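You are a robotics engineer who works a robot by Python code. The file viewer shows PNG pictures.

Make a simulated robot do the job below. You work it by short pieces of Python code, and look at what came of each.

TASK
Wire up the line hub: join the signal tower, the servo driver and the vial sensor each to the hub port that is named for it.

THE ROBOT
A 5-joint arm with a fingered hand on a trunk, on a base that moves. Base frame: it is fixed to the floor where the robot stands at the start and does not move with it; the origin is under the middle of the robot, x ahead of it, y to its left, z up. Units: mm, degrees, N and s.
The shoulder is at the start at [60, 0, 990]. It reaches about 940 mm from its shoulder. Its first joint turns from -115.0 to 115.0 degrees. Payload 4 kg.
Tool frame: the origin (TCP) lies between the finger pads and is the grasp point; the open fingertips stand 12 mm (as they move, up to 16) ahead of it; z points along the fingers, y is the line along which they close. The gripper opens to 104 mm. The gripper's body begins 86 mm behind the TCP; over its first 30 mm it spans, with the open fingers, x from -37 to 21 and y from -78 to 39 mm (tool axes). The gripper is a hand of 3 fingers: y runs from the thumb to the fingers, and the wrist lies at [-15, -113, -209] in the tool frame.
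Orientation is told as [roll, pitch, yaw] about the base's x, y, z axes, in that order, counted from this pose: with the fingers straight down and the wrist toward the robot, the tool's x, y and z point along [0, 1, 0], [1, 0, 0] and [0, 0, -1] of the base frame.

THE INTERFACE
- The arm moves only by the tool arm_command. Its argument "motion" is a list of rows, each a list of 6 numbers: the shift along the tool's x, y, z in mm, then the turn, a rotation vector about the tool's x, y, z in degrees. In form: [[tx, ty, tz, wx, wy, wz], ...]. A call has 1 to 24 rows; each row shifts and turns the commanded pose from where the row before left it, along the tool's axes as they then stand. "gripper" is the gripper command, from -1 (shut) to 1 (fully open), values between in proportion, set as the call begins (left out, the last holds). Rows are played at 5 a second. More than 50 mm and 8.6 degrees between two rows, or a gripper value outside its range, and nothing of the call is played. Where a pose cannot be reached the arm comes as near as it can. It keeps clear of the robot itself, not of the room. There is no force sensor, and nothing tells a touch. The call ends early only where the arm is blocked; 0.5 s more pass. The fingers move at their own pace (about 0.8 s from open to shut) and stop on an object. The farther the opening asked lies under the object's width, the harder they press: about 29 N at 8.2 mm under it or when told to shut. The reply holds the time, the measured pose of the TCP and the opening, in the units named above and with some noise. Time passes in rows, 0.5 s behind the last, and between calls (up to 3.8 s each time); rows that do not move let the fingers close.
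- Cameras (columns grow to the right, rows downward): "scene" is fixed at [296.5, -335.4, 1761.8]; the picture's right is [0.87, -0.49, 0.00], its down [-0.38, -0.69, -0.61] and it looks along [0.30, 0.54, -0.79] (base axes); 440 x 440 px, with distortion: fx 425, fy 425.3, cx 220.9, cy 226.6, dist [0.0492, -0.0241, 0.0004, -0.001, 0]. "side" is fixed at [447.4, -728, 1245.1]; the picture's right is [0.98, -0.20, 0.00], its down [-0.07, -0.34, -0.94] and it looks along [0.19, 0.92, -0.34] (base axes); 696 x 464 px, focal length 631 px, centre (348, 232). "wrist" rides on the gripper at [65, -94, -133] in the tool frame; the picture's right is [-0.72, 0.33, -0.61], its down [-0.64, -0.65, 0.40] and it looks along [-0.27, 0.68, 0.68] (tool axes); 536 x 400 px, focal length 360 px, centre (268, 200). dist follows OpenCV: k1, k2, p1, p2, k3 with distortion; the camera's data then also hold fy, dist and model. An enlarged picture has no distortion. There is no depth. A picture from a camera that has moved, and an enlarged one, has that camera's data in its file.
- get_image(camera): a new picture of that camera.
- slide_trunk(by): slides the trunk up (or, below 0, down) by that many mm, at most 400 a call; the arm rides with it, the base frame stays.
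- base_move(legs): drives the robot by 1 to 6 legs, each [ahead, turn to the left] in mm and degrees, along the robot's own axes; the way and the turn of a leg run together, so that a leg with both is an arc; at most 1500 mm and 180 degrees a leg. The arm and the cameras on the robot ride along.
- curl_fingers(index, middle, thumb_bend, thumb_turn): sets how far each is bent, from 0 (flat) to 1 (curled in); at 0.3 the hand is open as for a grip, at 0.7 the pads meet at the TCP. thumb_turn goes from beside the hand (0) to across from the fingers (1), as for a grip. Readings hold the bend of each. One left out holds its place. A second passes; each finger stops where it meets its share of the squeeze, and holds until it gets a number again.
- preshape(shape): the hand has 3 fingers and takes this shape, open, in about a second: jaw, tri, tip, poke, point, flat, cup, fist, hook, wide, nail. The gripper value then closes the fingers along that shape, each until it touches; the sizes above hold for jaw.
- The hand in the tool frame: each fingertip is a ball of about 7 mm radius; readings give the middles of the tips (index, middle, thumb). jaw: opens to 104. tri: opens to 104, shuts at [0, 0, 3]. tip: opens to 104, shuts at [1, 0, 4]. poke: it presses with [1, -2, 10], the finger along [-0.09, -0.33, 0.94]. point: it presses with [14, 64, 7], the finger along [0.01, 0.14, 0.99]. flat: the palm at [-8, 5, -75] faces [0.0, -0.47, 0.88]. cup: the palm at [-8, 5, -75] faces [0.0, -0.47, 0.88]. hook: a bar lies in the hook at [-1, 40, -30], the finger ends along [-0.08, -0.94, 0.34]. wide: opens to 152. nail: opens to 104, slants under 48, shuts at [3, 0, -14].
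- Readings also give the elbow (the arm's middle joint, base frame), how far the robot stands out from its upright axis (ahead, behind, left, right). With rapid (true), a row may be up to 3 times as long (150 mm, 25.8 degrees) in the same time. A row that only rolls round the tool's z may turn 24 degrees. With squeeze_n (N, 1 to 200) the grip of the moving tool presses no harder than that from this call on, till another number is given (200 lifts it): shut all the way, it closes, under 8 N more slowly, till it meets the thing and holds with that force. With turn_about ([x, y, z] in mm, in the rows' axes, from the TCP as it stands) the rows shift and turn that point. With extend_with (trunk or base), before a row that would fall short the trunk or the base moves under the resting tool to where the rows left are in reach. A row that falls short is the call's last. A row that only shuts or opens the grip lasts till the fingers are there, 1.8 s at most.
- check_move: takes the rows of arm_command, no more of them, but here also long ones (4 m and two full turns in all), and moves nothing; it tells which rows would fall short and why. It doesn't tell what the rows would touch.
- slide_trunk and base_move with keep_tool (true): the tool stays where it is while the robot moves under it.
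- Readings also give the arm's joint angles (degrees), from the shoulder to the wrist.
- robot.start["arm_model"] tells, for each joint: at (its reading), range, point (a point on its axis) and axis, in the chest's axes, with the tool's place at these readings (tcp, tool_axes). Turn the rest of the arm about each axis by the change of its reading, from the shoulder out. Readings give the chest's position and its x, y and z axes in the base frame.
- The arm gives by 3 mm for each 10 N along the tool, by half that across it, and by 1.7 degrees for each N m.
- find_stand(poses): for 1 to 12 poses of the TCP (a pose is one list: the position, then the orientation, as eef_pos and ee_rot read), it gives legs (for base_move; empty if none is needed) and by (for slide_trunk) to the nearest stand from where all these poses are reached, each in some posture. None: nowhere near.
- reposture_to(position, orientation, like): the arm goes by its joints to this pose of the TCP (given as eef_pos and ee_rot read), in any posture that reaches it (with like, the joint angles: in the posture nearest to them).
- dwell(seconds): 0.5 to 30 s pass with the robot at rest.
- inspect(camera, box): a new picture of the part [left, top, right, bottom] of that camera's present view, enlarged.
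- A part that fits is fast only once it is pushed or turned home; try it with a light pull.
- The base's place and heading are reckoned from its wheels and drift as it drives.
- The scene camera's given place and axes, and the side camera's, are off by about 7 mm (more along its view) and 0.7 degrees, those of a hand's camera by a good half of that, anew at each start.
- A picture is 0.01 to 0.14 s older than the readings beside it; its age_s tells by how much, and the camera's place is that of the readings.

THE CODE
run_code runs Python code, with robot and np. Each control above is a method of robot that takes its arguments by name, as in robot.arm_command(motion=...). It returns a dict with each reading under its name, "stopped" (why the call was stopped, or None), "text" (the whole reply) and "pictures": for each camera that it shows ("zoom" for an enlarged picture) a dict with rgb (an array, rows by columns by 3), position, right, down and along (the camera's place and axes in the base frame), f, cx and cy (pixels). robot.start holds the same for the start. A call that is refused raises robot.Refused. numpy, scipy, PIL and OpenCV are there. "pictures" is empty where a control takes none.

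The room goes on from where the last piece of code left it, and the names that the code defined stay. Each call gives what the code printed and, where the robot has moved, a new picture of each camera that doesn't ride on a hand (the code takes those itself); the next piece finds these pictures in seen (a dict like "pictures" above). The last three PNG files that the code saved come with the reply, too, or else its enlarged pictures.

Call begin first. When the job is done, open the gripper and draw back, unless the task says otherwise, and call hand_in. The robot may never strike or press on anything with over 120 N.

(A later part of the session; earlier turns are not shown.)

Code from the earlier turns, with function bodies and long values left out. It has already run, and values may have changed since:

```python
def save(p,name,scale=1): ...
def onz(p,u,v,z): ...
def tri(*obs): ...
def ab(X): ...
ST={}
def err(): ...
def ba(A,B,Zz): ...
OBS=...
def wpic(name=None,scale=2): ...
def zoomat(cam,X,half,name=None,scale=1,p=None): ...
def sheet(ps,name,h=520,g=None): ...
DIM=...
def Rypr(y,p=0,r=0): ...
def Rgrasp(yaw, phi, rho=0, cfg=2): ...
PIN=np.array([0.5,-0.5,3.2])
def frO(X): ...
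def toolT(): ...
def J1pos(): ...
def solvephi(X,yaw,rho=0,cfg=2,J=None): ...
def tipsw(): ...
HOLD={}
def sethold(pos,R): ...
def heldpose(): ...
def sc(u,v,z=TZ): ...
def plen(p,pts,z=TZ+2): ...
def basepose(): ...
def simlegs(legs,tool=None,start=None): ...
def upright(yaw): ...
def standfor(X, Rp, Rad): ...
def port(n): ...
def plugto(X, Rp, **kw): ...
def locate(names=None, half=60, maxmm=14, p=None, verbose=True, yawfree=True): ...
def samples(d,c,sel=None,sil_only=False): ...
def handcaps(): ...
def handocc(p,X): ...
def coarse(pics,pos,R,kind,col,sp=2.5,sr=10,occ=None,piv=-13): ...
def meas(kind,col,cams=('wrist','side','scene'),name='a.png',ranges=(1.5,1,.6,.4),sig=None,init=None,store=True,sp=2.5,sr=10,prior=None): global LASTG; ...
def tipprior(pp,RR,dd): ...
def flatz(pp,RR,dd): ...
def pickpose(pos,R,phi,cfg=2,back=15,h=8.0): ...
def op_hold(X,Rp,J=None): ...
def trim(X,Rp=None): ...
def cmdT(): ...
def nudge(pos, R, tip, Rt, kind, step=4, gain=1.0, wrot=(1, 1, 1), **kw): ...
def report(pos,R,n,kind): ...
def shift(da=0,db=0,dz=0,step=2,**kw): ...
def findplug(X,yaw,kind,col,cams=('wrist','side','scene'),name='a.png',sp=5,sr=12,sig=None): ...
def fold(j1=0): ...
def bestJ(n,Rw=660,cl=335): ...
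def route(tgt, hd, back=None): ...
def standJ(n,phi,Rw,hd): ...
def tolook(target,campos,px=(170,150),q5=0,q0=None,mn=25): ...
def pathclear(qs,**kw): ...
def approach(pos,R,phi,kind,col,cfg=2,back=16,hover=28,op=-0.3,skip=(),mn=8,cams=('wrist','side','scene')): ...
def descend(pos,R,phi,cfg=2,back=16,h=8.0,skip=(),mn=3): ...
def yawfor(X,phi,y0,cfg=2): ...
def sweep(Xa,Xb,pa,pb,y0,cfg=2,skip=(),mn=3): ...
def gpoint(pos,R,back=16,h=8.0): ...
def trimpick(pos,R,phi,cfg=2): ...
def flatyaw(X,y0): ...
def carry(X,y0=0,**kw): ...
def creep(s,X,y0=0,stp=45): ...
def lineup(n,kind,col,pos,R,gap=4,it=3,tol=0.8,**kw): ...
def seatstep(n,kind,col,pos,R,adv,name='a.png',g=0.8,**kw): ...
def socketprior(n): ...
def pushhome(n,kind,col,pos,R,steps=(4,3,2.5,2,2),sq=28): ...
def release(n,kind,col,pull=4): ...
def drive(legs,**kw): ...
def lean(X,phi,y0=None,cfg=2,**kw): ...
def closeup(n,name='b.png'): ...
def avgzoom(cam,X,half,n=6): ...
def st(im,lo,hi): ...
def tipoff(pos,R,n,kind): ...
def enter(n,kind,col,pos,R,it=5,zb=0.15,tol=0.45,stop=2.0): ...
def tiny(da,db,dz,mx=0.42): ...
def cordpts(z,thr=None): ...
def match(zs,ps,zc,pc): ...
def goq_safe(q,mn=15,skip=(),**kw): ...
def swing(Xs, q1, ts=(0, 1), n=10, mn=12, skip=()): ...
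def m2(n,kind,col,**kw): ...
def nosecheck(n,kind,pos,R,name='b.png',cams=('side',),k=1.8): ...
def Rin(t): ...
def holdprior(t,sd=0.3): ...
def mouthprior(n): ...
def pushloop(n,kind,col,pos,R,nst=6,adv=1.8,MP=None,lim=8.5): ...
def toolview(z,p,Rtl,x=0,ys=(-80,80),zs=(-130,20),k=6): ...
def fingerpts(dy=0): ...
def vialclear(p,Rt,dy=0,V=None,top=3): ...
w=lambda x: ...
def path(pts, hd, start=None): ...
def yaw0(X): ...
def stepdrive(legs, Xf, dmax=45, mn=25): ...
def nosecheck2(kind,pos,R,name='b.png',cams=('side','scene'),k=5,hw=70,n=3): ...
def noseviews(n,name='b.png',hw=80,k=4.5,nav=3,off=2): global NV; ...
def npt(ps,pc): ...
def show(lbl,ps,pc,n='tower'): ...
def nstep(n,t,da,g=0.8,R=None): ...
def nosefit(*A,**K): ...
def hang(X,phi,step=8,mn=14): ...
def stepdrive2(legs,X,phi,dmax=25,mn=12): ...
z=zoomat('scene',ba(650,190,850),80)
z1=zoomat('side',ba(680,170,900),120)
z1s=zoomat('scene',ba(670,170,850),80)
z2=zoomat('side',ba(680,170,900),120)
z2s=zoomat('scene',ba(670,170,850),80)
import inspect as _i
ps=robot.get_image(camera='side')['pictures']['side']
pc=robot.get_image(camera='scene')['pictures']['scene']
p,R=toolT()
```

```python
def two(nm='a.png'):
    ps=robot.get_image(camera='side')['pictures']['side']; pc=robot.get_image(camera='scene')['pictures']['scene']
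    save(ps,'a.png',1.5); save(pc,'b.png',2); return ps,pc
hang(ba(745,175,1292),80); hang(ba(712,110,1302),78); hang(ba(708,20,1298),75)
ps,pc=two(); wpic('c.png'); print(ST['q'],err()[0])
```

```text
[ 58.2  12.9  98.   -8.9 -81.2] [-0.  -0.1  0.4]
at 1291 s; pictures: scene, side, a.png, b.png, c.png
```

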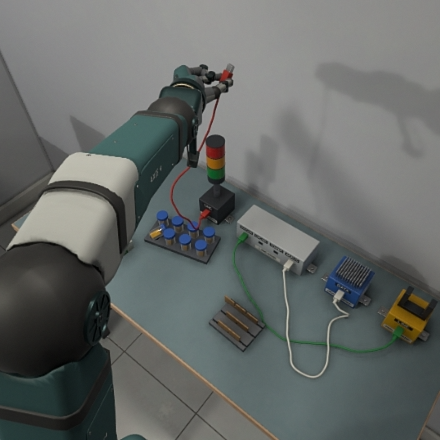

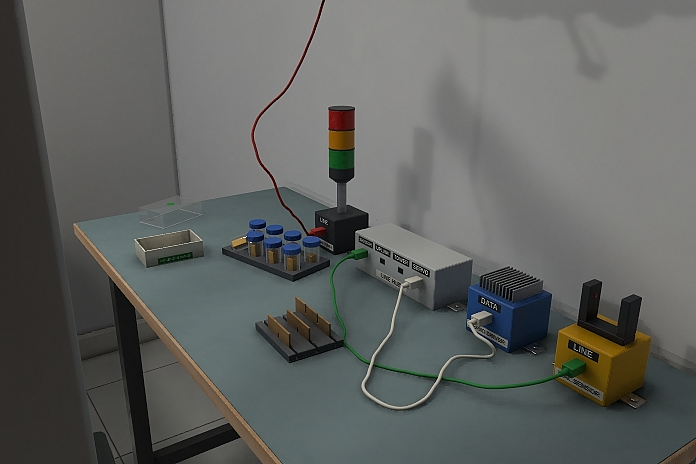

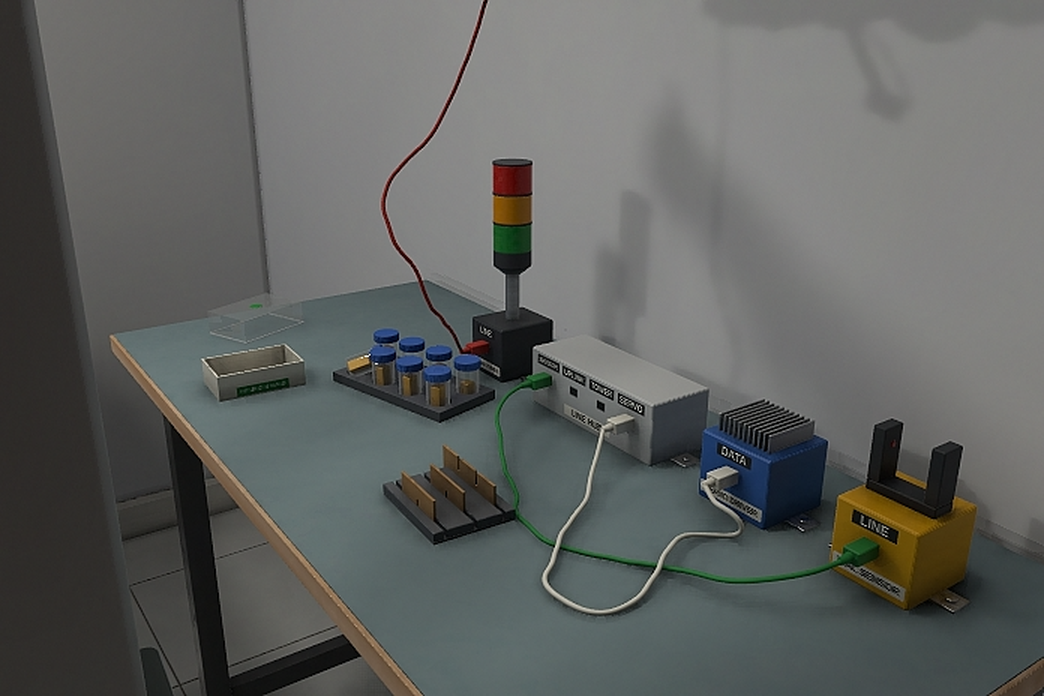

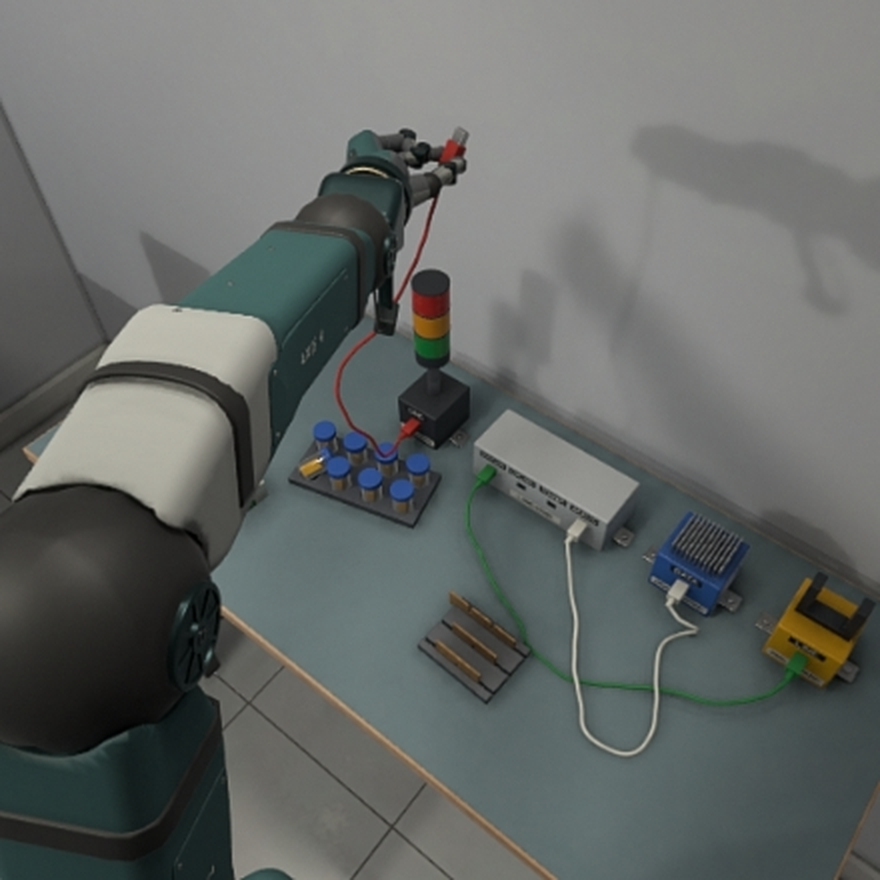

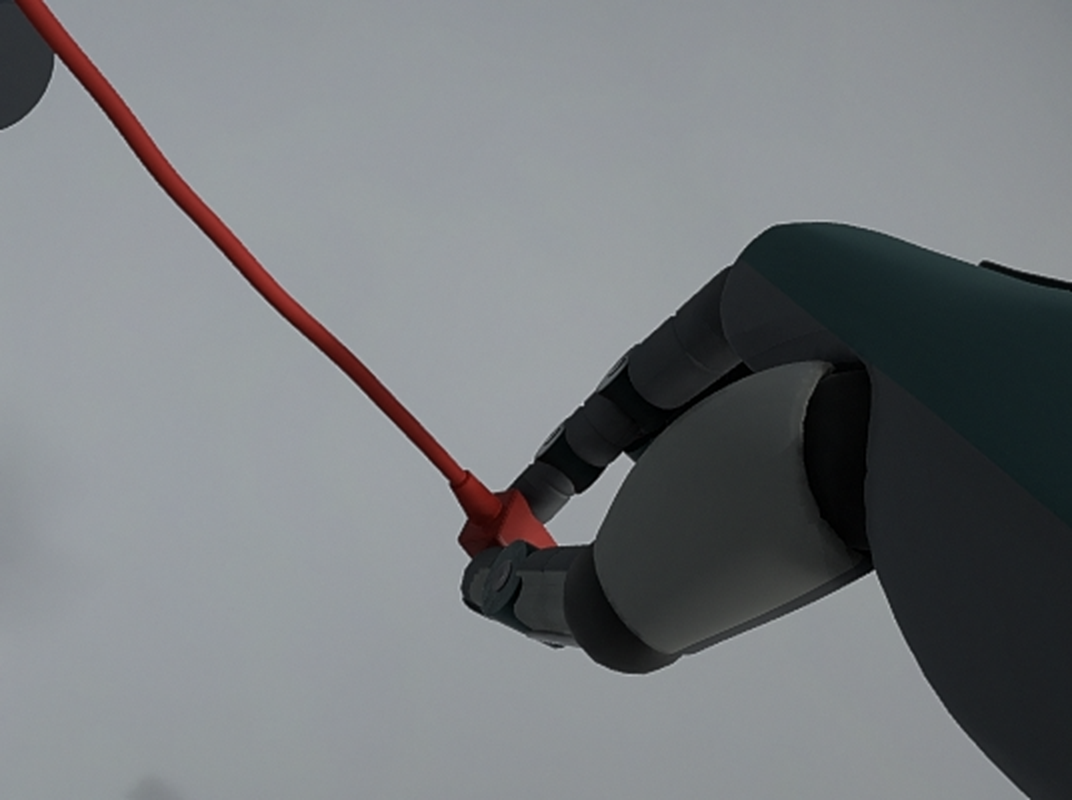

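```python
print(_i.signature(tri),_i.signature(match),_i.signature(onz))
S=np.array([(466,351),(459,349),(448,330),(432,310),(420,278),(406,258),(392,240),(383,210),(390,180),(410,157),(431,135),(445,110),(455,82),(468,50),(477,25),(486,0)])/1.5
Cc=np.array([(404,434),(398,443),(391,455),(383,455),(372,440),(352,423),(341,402),(337,383),(342,362),(356,346),(378,334),(397,303),(408,283),(419,260),(428,232),(433,208),(440,185),(446,168)])/2
try:
    out=match(ps,S,pc,Cc); print(out)
except Exception as e: print(e)
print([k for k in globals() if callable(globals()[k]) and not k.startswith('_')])
```

```text
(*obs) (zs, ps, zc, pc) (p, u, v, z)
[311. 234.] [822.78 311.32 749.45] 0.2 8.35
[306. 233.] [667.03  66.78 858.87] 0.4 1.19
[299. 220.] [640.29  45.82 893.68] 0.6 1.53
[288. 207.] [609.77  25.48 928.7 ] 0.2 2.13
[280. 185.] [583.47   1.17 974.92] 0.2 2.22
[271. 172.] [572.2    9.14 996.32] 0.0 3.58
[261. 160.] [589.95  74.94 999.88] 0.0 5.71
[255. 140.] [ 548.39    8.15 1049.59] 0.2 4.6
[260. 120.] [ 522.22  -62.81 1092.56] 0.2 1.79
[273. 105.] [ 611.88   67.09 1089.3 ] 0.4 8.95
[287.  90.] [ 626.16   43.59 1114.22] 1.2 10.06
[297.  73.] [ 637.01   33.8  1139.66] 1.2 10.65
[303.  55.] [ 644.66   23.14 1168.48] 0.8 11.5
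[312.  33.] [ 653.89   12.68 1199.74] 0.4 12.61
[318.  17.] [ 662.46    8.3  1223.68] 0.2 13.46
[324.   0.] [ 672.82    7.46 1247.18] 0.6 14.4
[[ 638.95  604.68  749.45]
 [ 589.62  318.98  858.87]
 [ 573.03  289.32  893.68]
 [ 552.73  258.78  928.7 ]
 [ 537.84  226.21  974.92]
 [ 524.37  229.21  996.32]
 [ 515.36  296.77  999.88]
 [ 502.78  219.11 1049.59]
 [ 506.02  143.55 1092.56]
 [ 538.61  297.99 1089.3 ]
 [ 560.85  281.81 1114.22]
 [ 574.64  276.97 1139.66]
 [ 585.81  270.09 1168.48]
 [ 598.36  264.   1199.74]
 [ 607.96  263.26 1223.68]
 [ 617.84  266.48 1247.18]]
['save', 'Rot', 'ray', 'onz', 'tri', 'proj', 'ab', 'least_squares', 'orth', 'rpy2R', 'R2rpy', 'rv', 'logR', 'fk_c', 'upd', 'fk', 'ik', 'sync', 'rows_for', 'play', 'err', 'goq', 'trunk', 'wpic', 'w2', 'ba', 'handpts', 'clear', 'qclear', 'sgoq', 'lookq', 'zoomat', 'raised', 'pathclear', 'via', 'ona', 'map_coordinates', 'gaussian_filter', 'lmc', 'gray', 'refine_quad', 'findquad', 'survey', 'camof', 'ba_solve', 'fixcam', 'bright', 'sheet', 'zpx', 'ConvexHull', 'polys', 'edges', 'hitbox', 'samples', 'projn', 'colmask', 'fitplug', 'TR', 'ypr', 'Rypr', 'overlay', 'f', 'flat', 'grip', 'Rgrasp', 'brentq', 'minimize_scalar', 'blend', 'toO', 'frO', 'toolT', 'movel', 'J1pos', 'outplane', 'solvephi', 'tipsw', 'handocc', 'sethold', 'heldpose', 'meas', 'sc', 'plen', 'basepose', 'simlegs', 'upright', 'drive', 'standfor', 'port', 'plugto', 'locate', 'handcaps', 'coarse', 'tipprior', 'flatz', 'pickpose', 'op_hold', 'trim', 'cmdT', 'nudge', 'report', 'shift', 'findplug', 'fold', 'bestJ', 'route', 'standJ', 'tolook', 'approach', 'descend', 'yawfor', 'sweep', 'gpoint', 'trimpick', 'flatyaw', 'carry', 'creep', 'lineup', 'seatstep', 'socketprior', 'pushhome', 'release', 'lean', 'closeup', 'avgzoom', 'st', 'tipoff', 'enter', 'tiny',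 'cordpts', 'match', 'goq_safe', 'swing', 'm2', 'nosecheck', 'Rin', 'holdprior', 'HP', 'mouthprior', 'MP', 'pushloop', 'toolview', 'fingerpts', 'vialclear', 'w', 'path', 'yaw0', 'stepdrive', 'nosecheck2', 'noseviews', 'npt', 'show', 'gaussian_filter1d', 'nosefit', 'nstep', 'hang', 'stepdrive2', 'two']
at 1291 s; pictures: none, as the robot has not moved
```

```python
hang(ba(712,-70,1300),72); hang(ba(718,-160,1270),70)
ps,pc=two(); wpic('c.png'); print(ST['q'],err()[0])
```

```text
[ 73.3   7.6 106.7  -8.7 -77.7] [0.  0.1 0.2]
at 1297 s; pictures: scene, side, a.png, b.png, c.png
```

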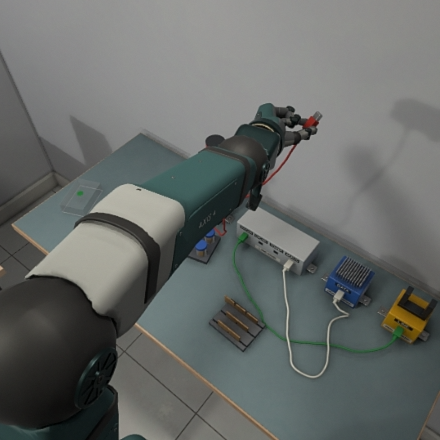

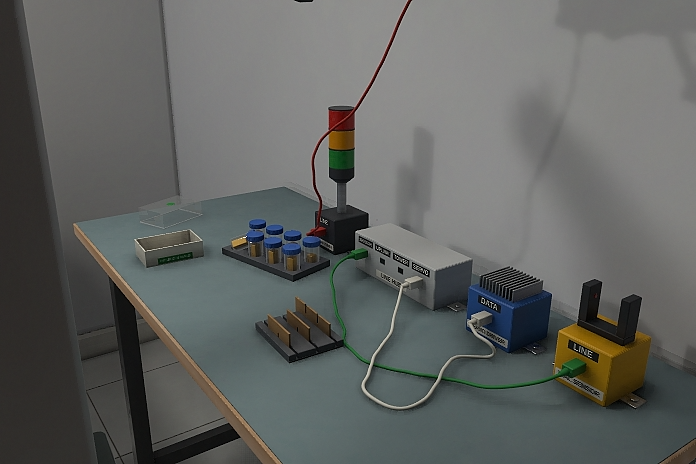

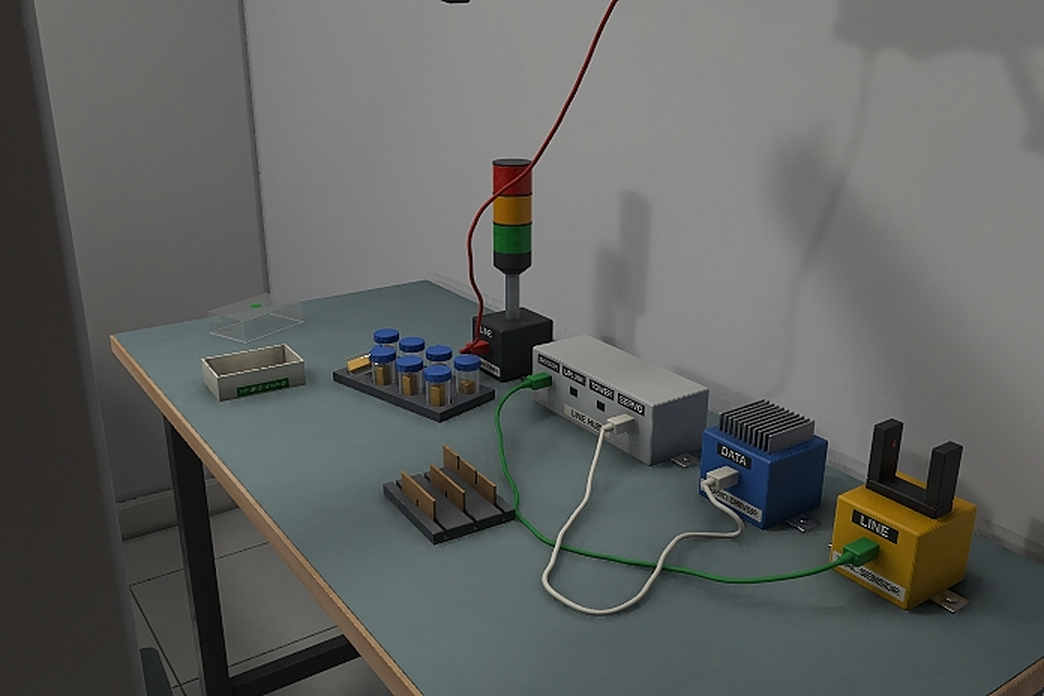

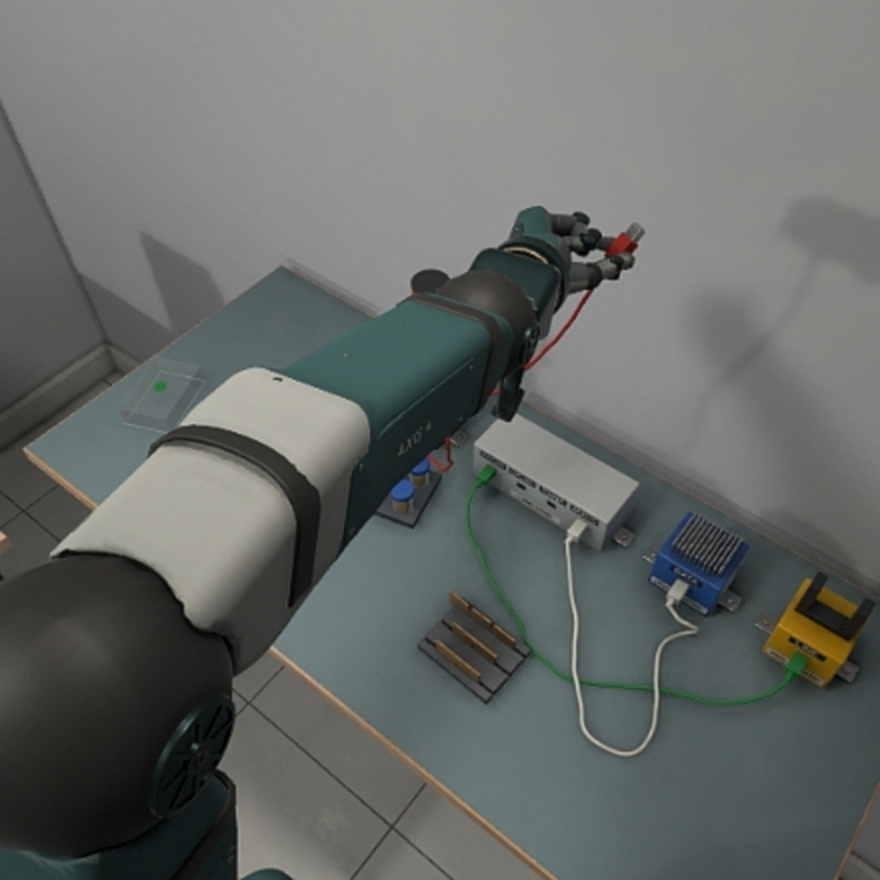

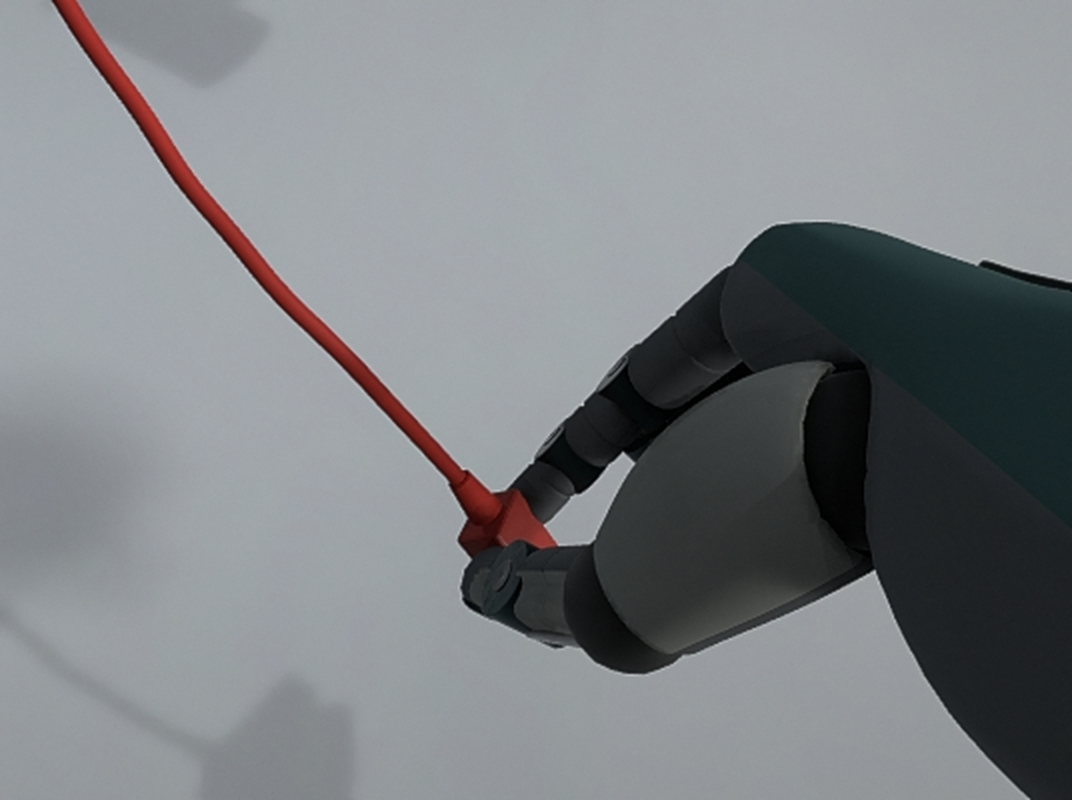

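```python
hang(ba(720,-230,1220),68)
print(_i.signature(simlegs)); 
H0=dict(p=HOLD['p'].copy(),R=HOLD['R'].copy())
for ph in (46,49,52):
    HOLD['R']=Rgrasp(0,ph).T@Rypr(0); HOLD['p']=PIN+HOLD['R']@np.array([16,0,-2.])
    for Rad in (560,600,640): standfor(port('TOWER'),Rypr(0),Rad)
HOLD.update(H0)
print(simlegs([(-370,0),(0,-75),(40,0)]))
ps,pc=two()
```

```text
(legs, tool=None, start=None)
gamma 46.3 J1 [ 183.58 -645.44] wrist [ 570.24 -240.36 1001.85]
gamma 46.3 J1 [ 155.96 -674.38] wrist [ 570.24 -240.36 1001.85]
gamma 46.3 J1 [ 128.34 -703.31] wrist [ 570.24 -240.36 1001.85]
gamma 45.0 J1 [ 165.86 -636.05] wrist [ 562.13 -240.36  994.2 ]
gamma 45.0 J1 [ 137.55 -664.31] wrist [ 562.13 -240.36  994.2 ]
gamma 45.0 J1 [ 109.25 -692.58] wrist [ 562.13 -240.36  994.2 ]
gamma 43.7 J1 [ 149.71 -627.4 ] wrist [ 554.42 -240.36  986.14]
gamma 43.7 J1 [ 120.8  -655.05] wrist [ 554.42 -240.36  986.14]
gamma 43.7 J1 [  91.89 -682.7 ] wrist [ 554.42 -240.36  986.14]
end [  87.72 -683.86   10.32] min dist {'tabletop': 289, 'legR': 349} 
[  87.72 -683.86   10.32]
at 1300 s; pictures: scene, side, a.png, b.png
```

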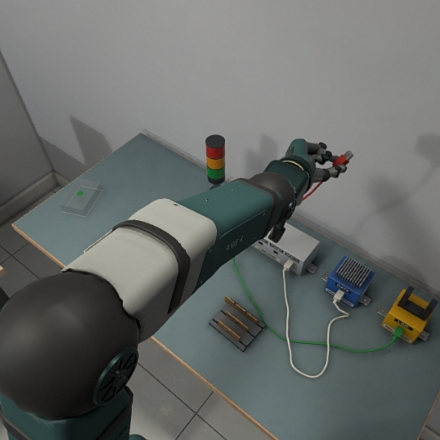

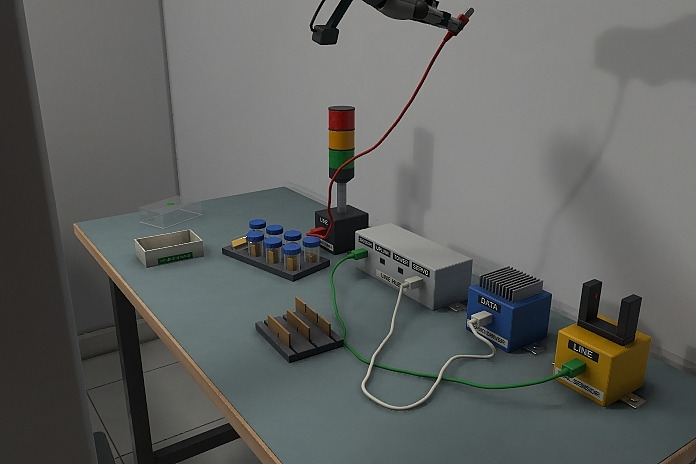

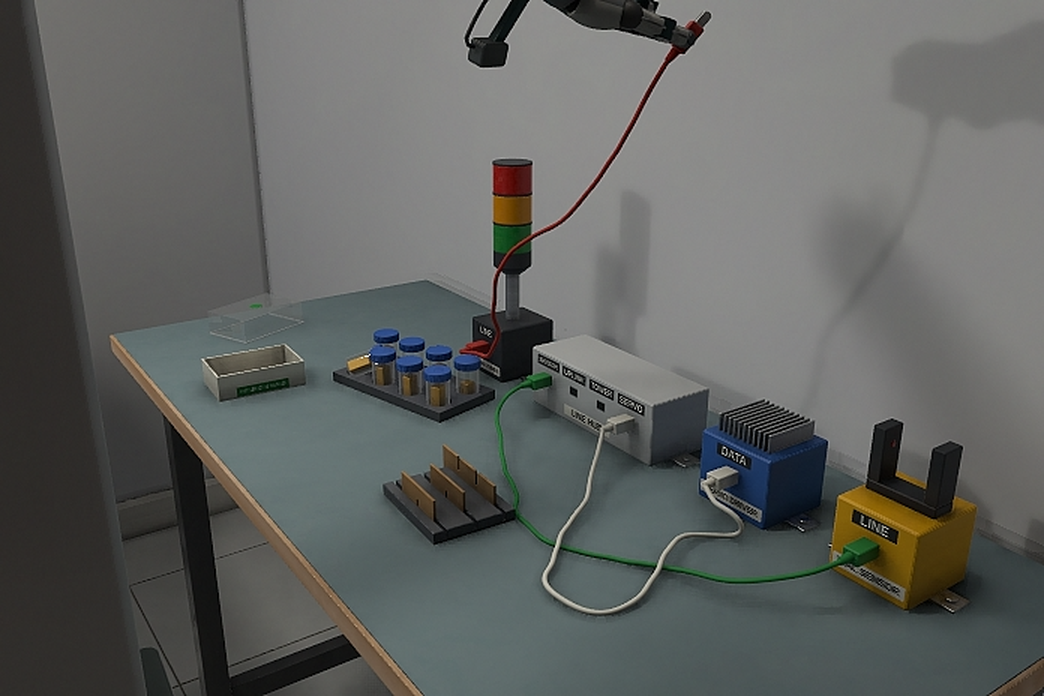

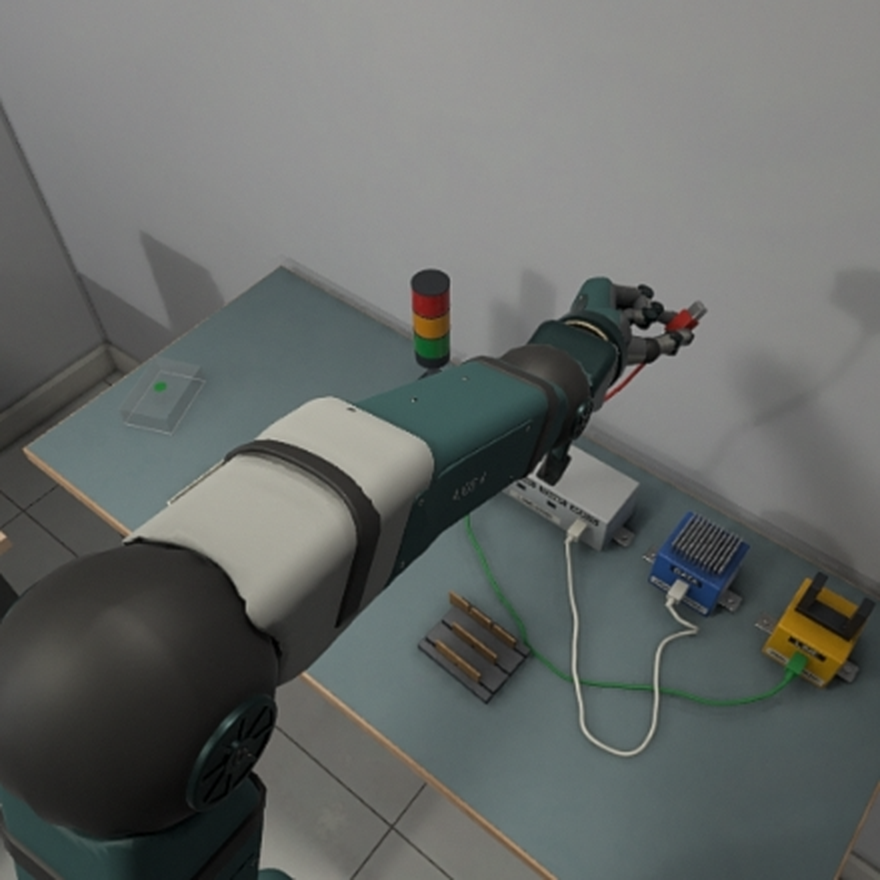

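```python
Xh=ba(718,-225,1208)
stepdrive2([(-370,0)],Xh,66,dmax=24)
ps,pc=two(); print(ST['q'])
```

```text
base [  51.76 -691.69   85.12] 8 steps; J1 [  53.19 -629.81 1036.09]
[ 51.6  32.6  78.3  -2.  -74.8]
at 1326 s; pictures: scene, side, a.png, b.png
```

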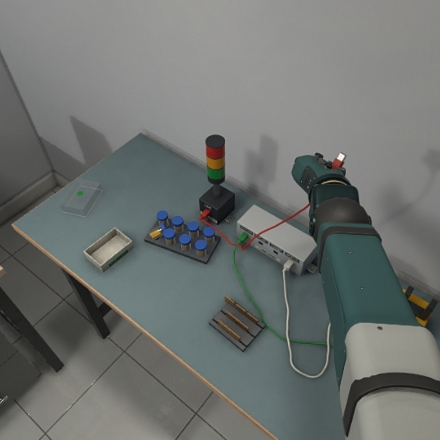

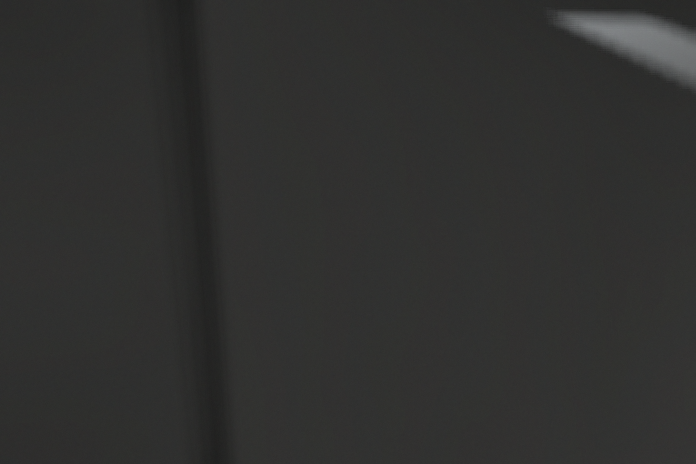

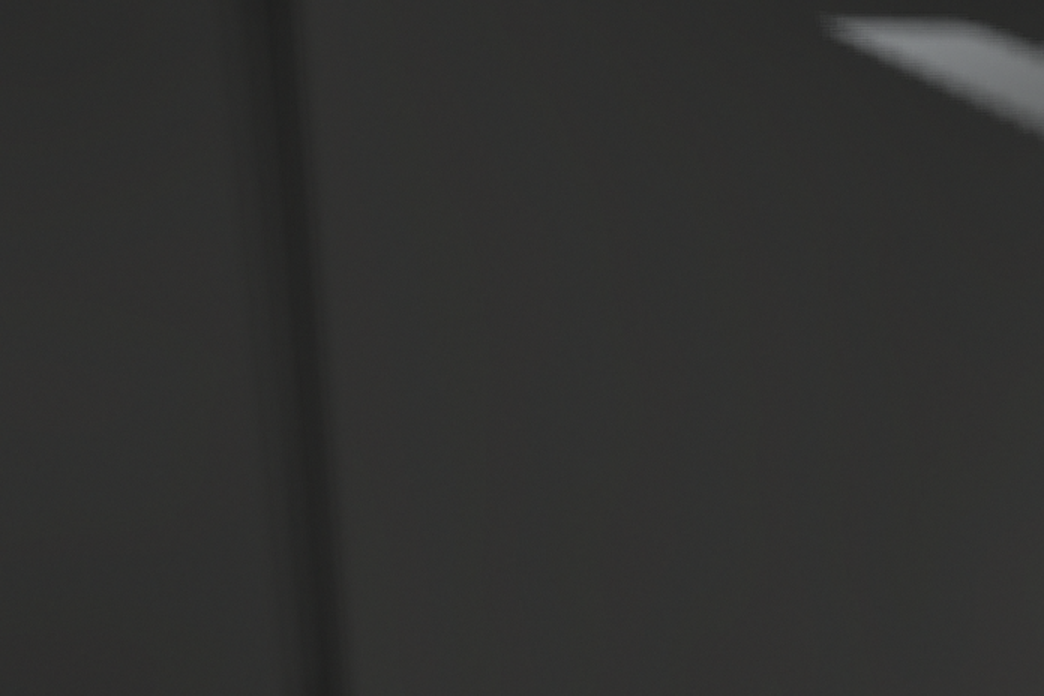

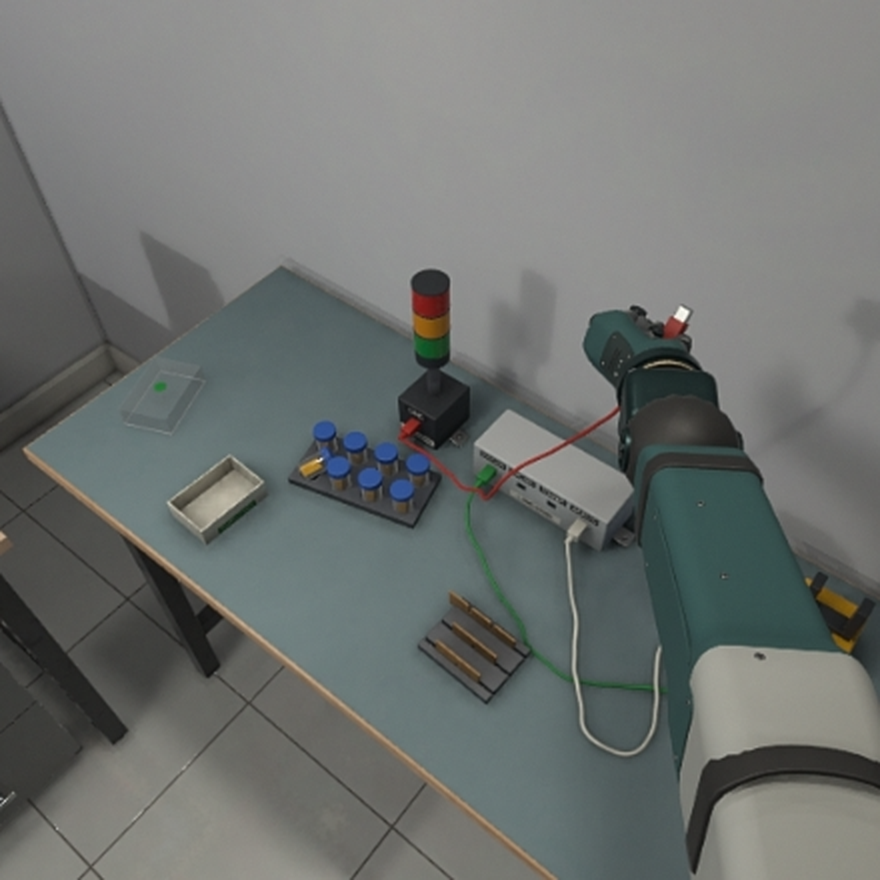

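```python
Xh=ba(720,-228,1200)
stepdrive2([(0,-75)],Xh,64,dmax=24)
ps,pc=two(); print(ST['q']); wpic('c.png')
```

```text
base [  48.79 -689.97    9.32] 24 steps; J1 [ 106.07 -679.21 1037.39]
[-29.3  30.6  82.   -2.1 -73.4]
at 1389 s; pictures: scene, side, a.png, b.png, c.png
```

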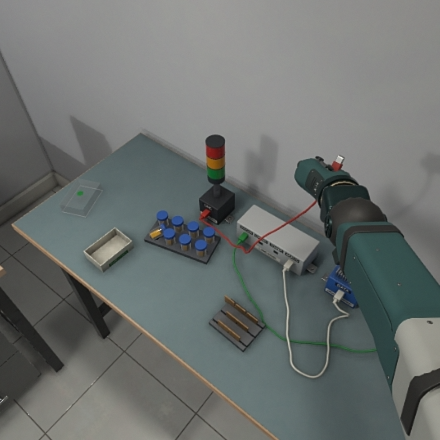

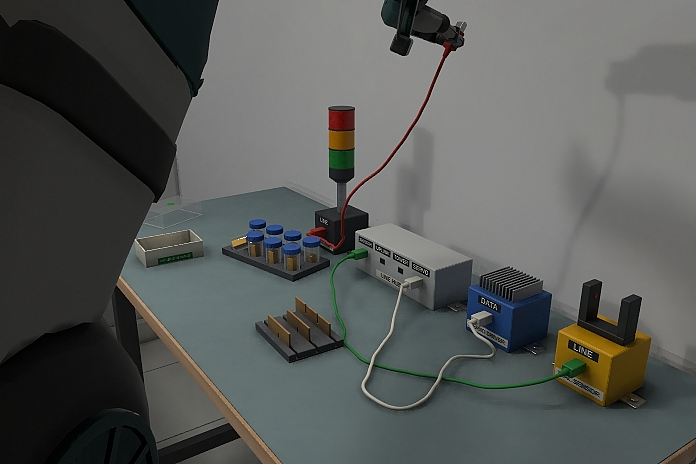

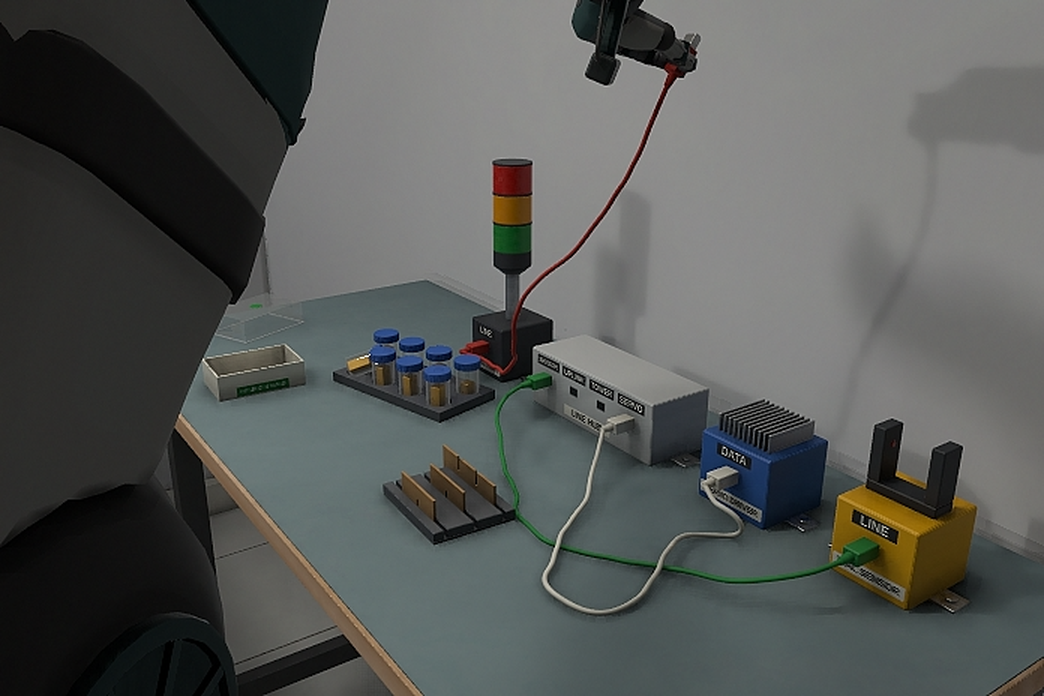

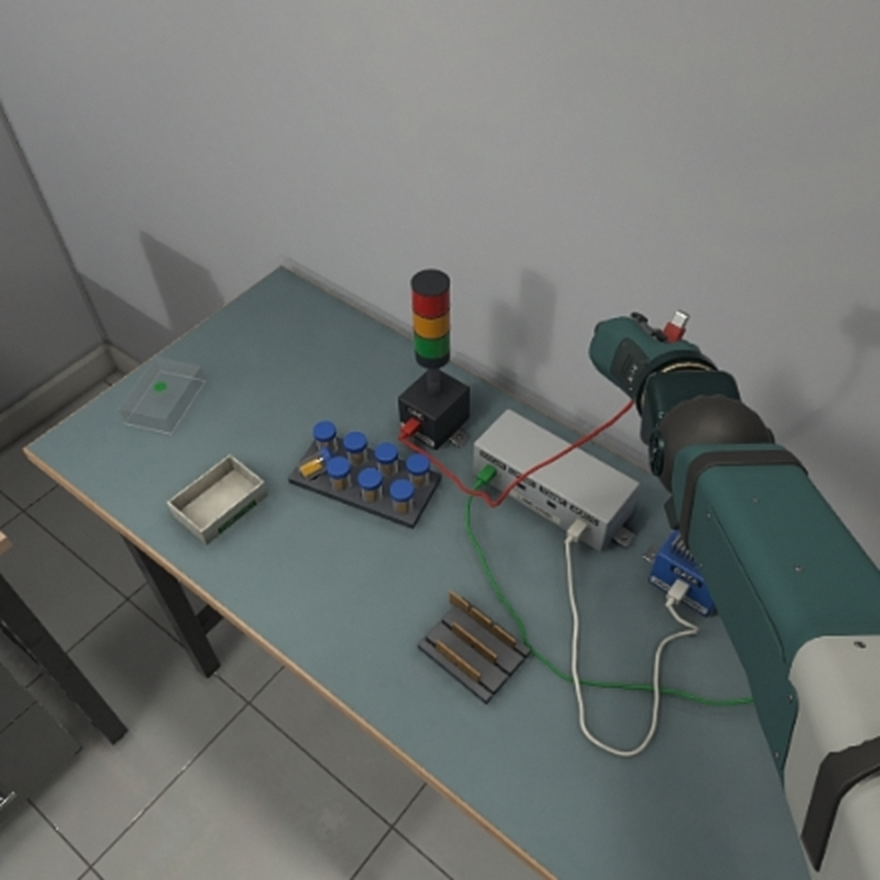

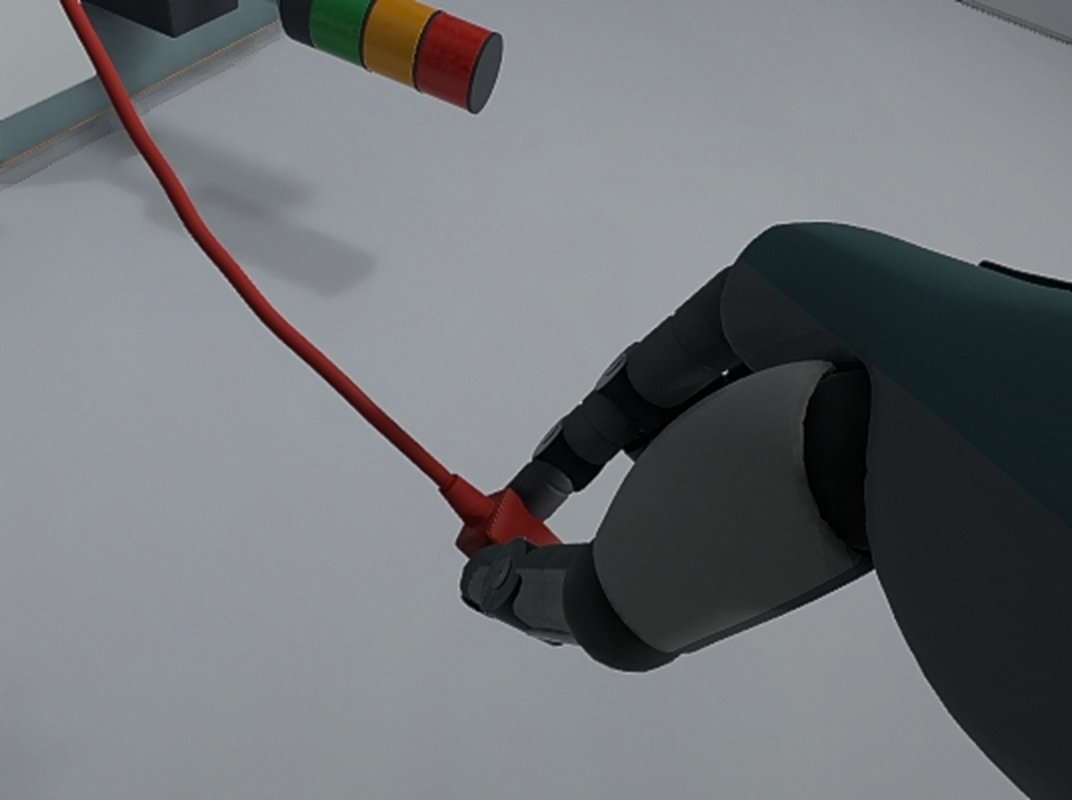

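```python
zs=zoomat('side',ba(680,0,880),80); zc=zoomat('scene',ba(680,0,880),55)
save(zs,'a.png',1); save(zc,'b.png',1); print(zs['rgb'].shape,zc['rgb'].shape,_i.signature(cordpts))
```

```text
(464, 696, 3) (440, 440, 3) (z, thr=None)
at 1389 s; pictures: a.png, b.png
```

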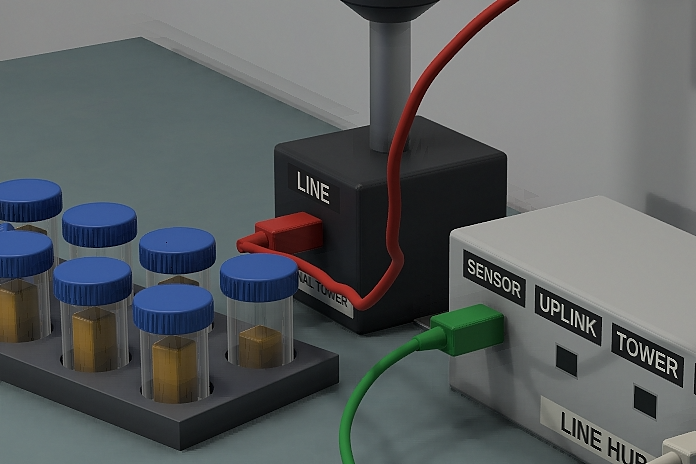

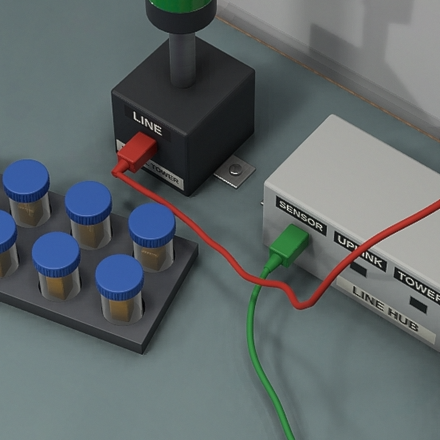

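```python
hang(ba(750,-290,1130),66); hang(ba(760,-325,1060),64)
ps,pc=two(); print(ST['q']); zs=zoomat('side',ba(680,-60,880),130); zc=zoomat('scene',ba(680,-60,880),80); sheet([zs,zc],'c.png',520)
```

```text
[-21.5  38.6  93.8 -22.3 -73.8]
at 1395 s; pictures: scene, side, a.png, b.png, c.png
```

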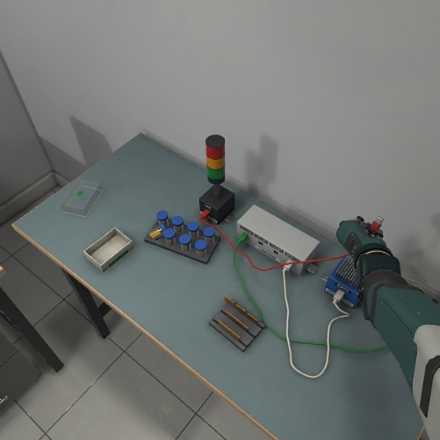

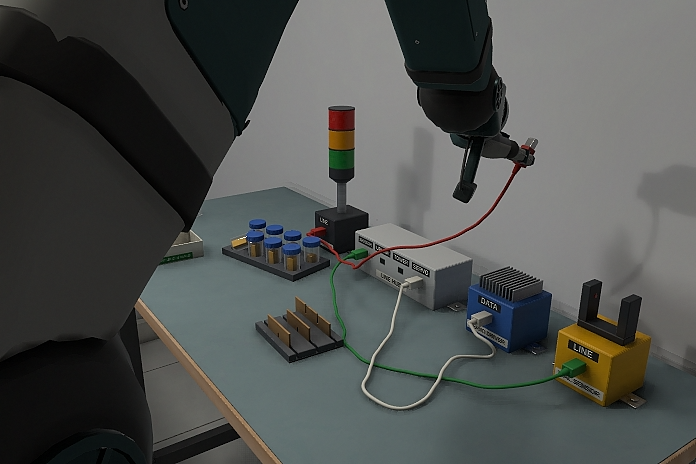

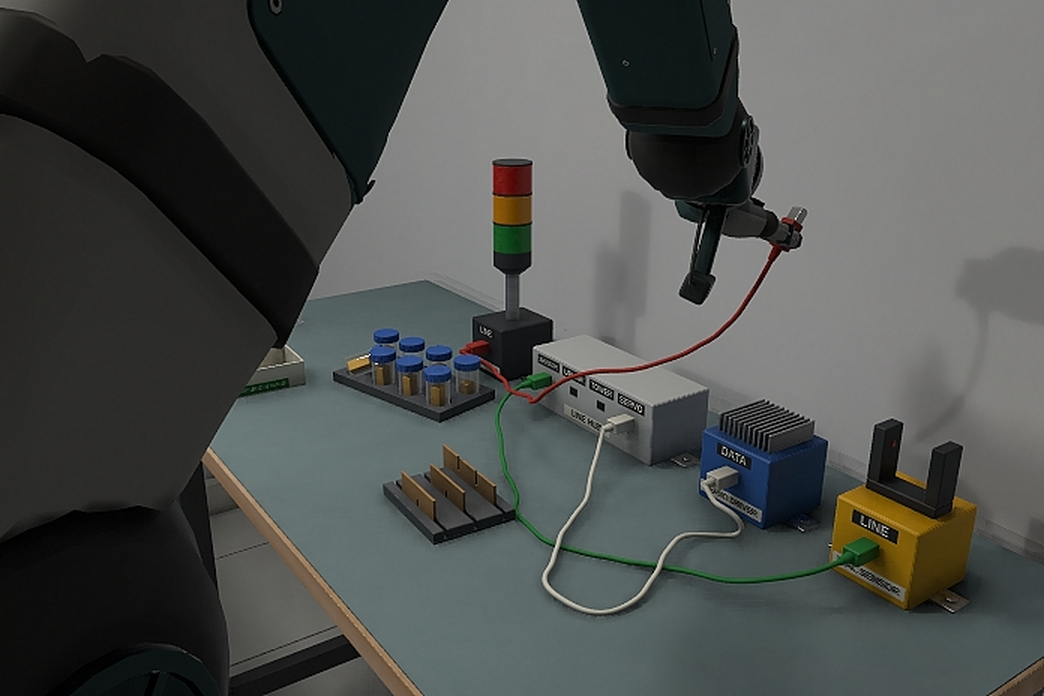

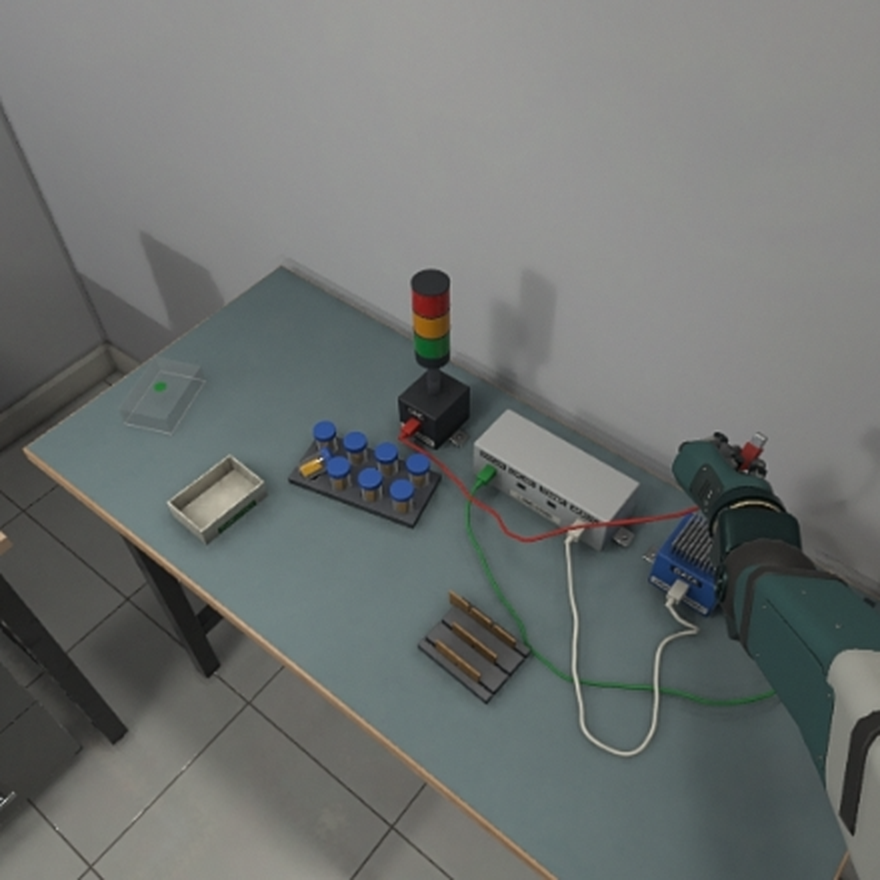

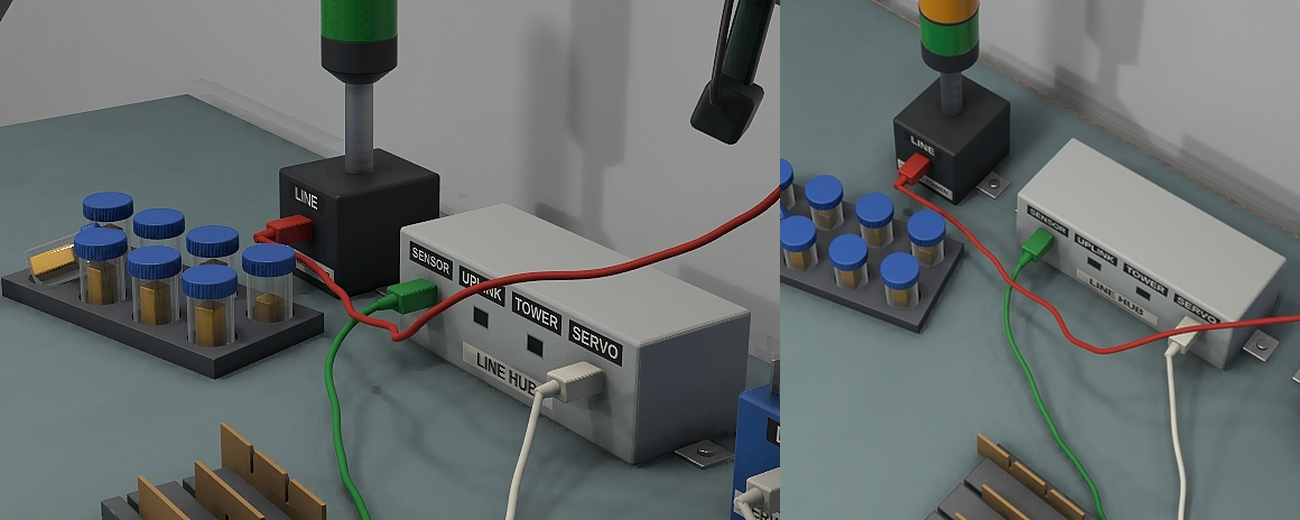

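```python
hang(ba(740,-320,1000),58); hang(ba(715,-300,950),52)
ps,pc=two(); print(ST['q']); zs=zoomat('side',ba(660,-120,860),160); zc=zoomat('scene',ba(660,-120,860),95); sheet([zs,zc],'c.png',520)
```

```text
[-24.8  46.4  94.4 -20.9 -64.8]
at 1400 s; pictures: scene, side, a.png, b.png, c.png
```

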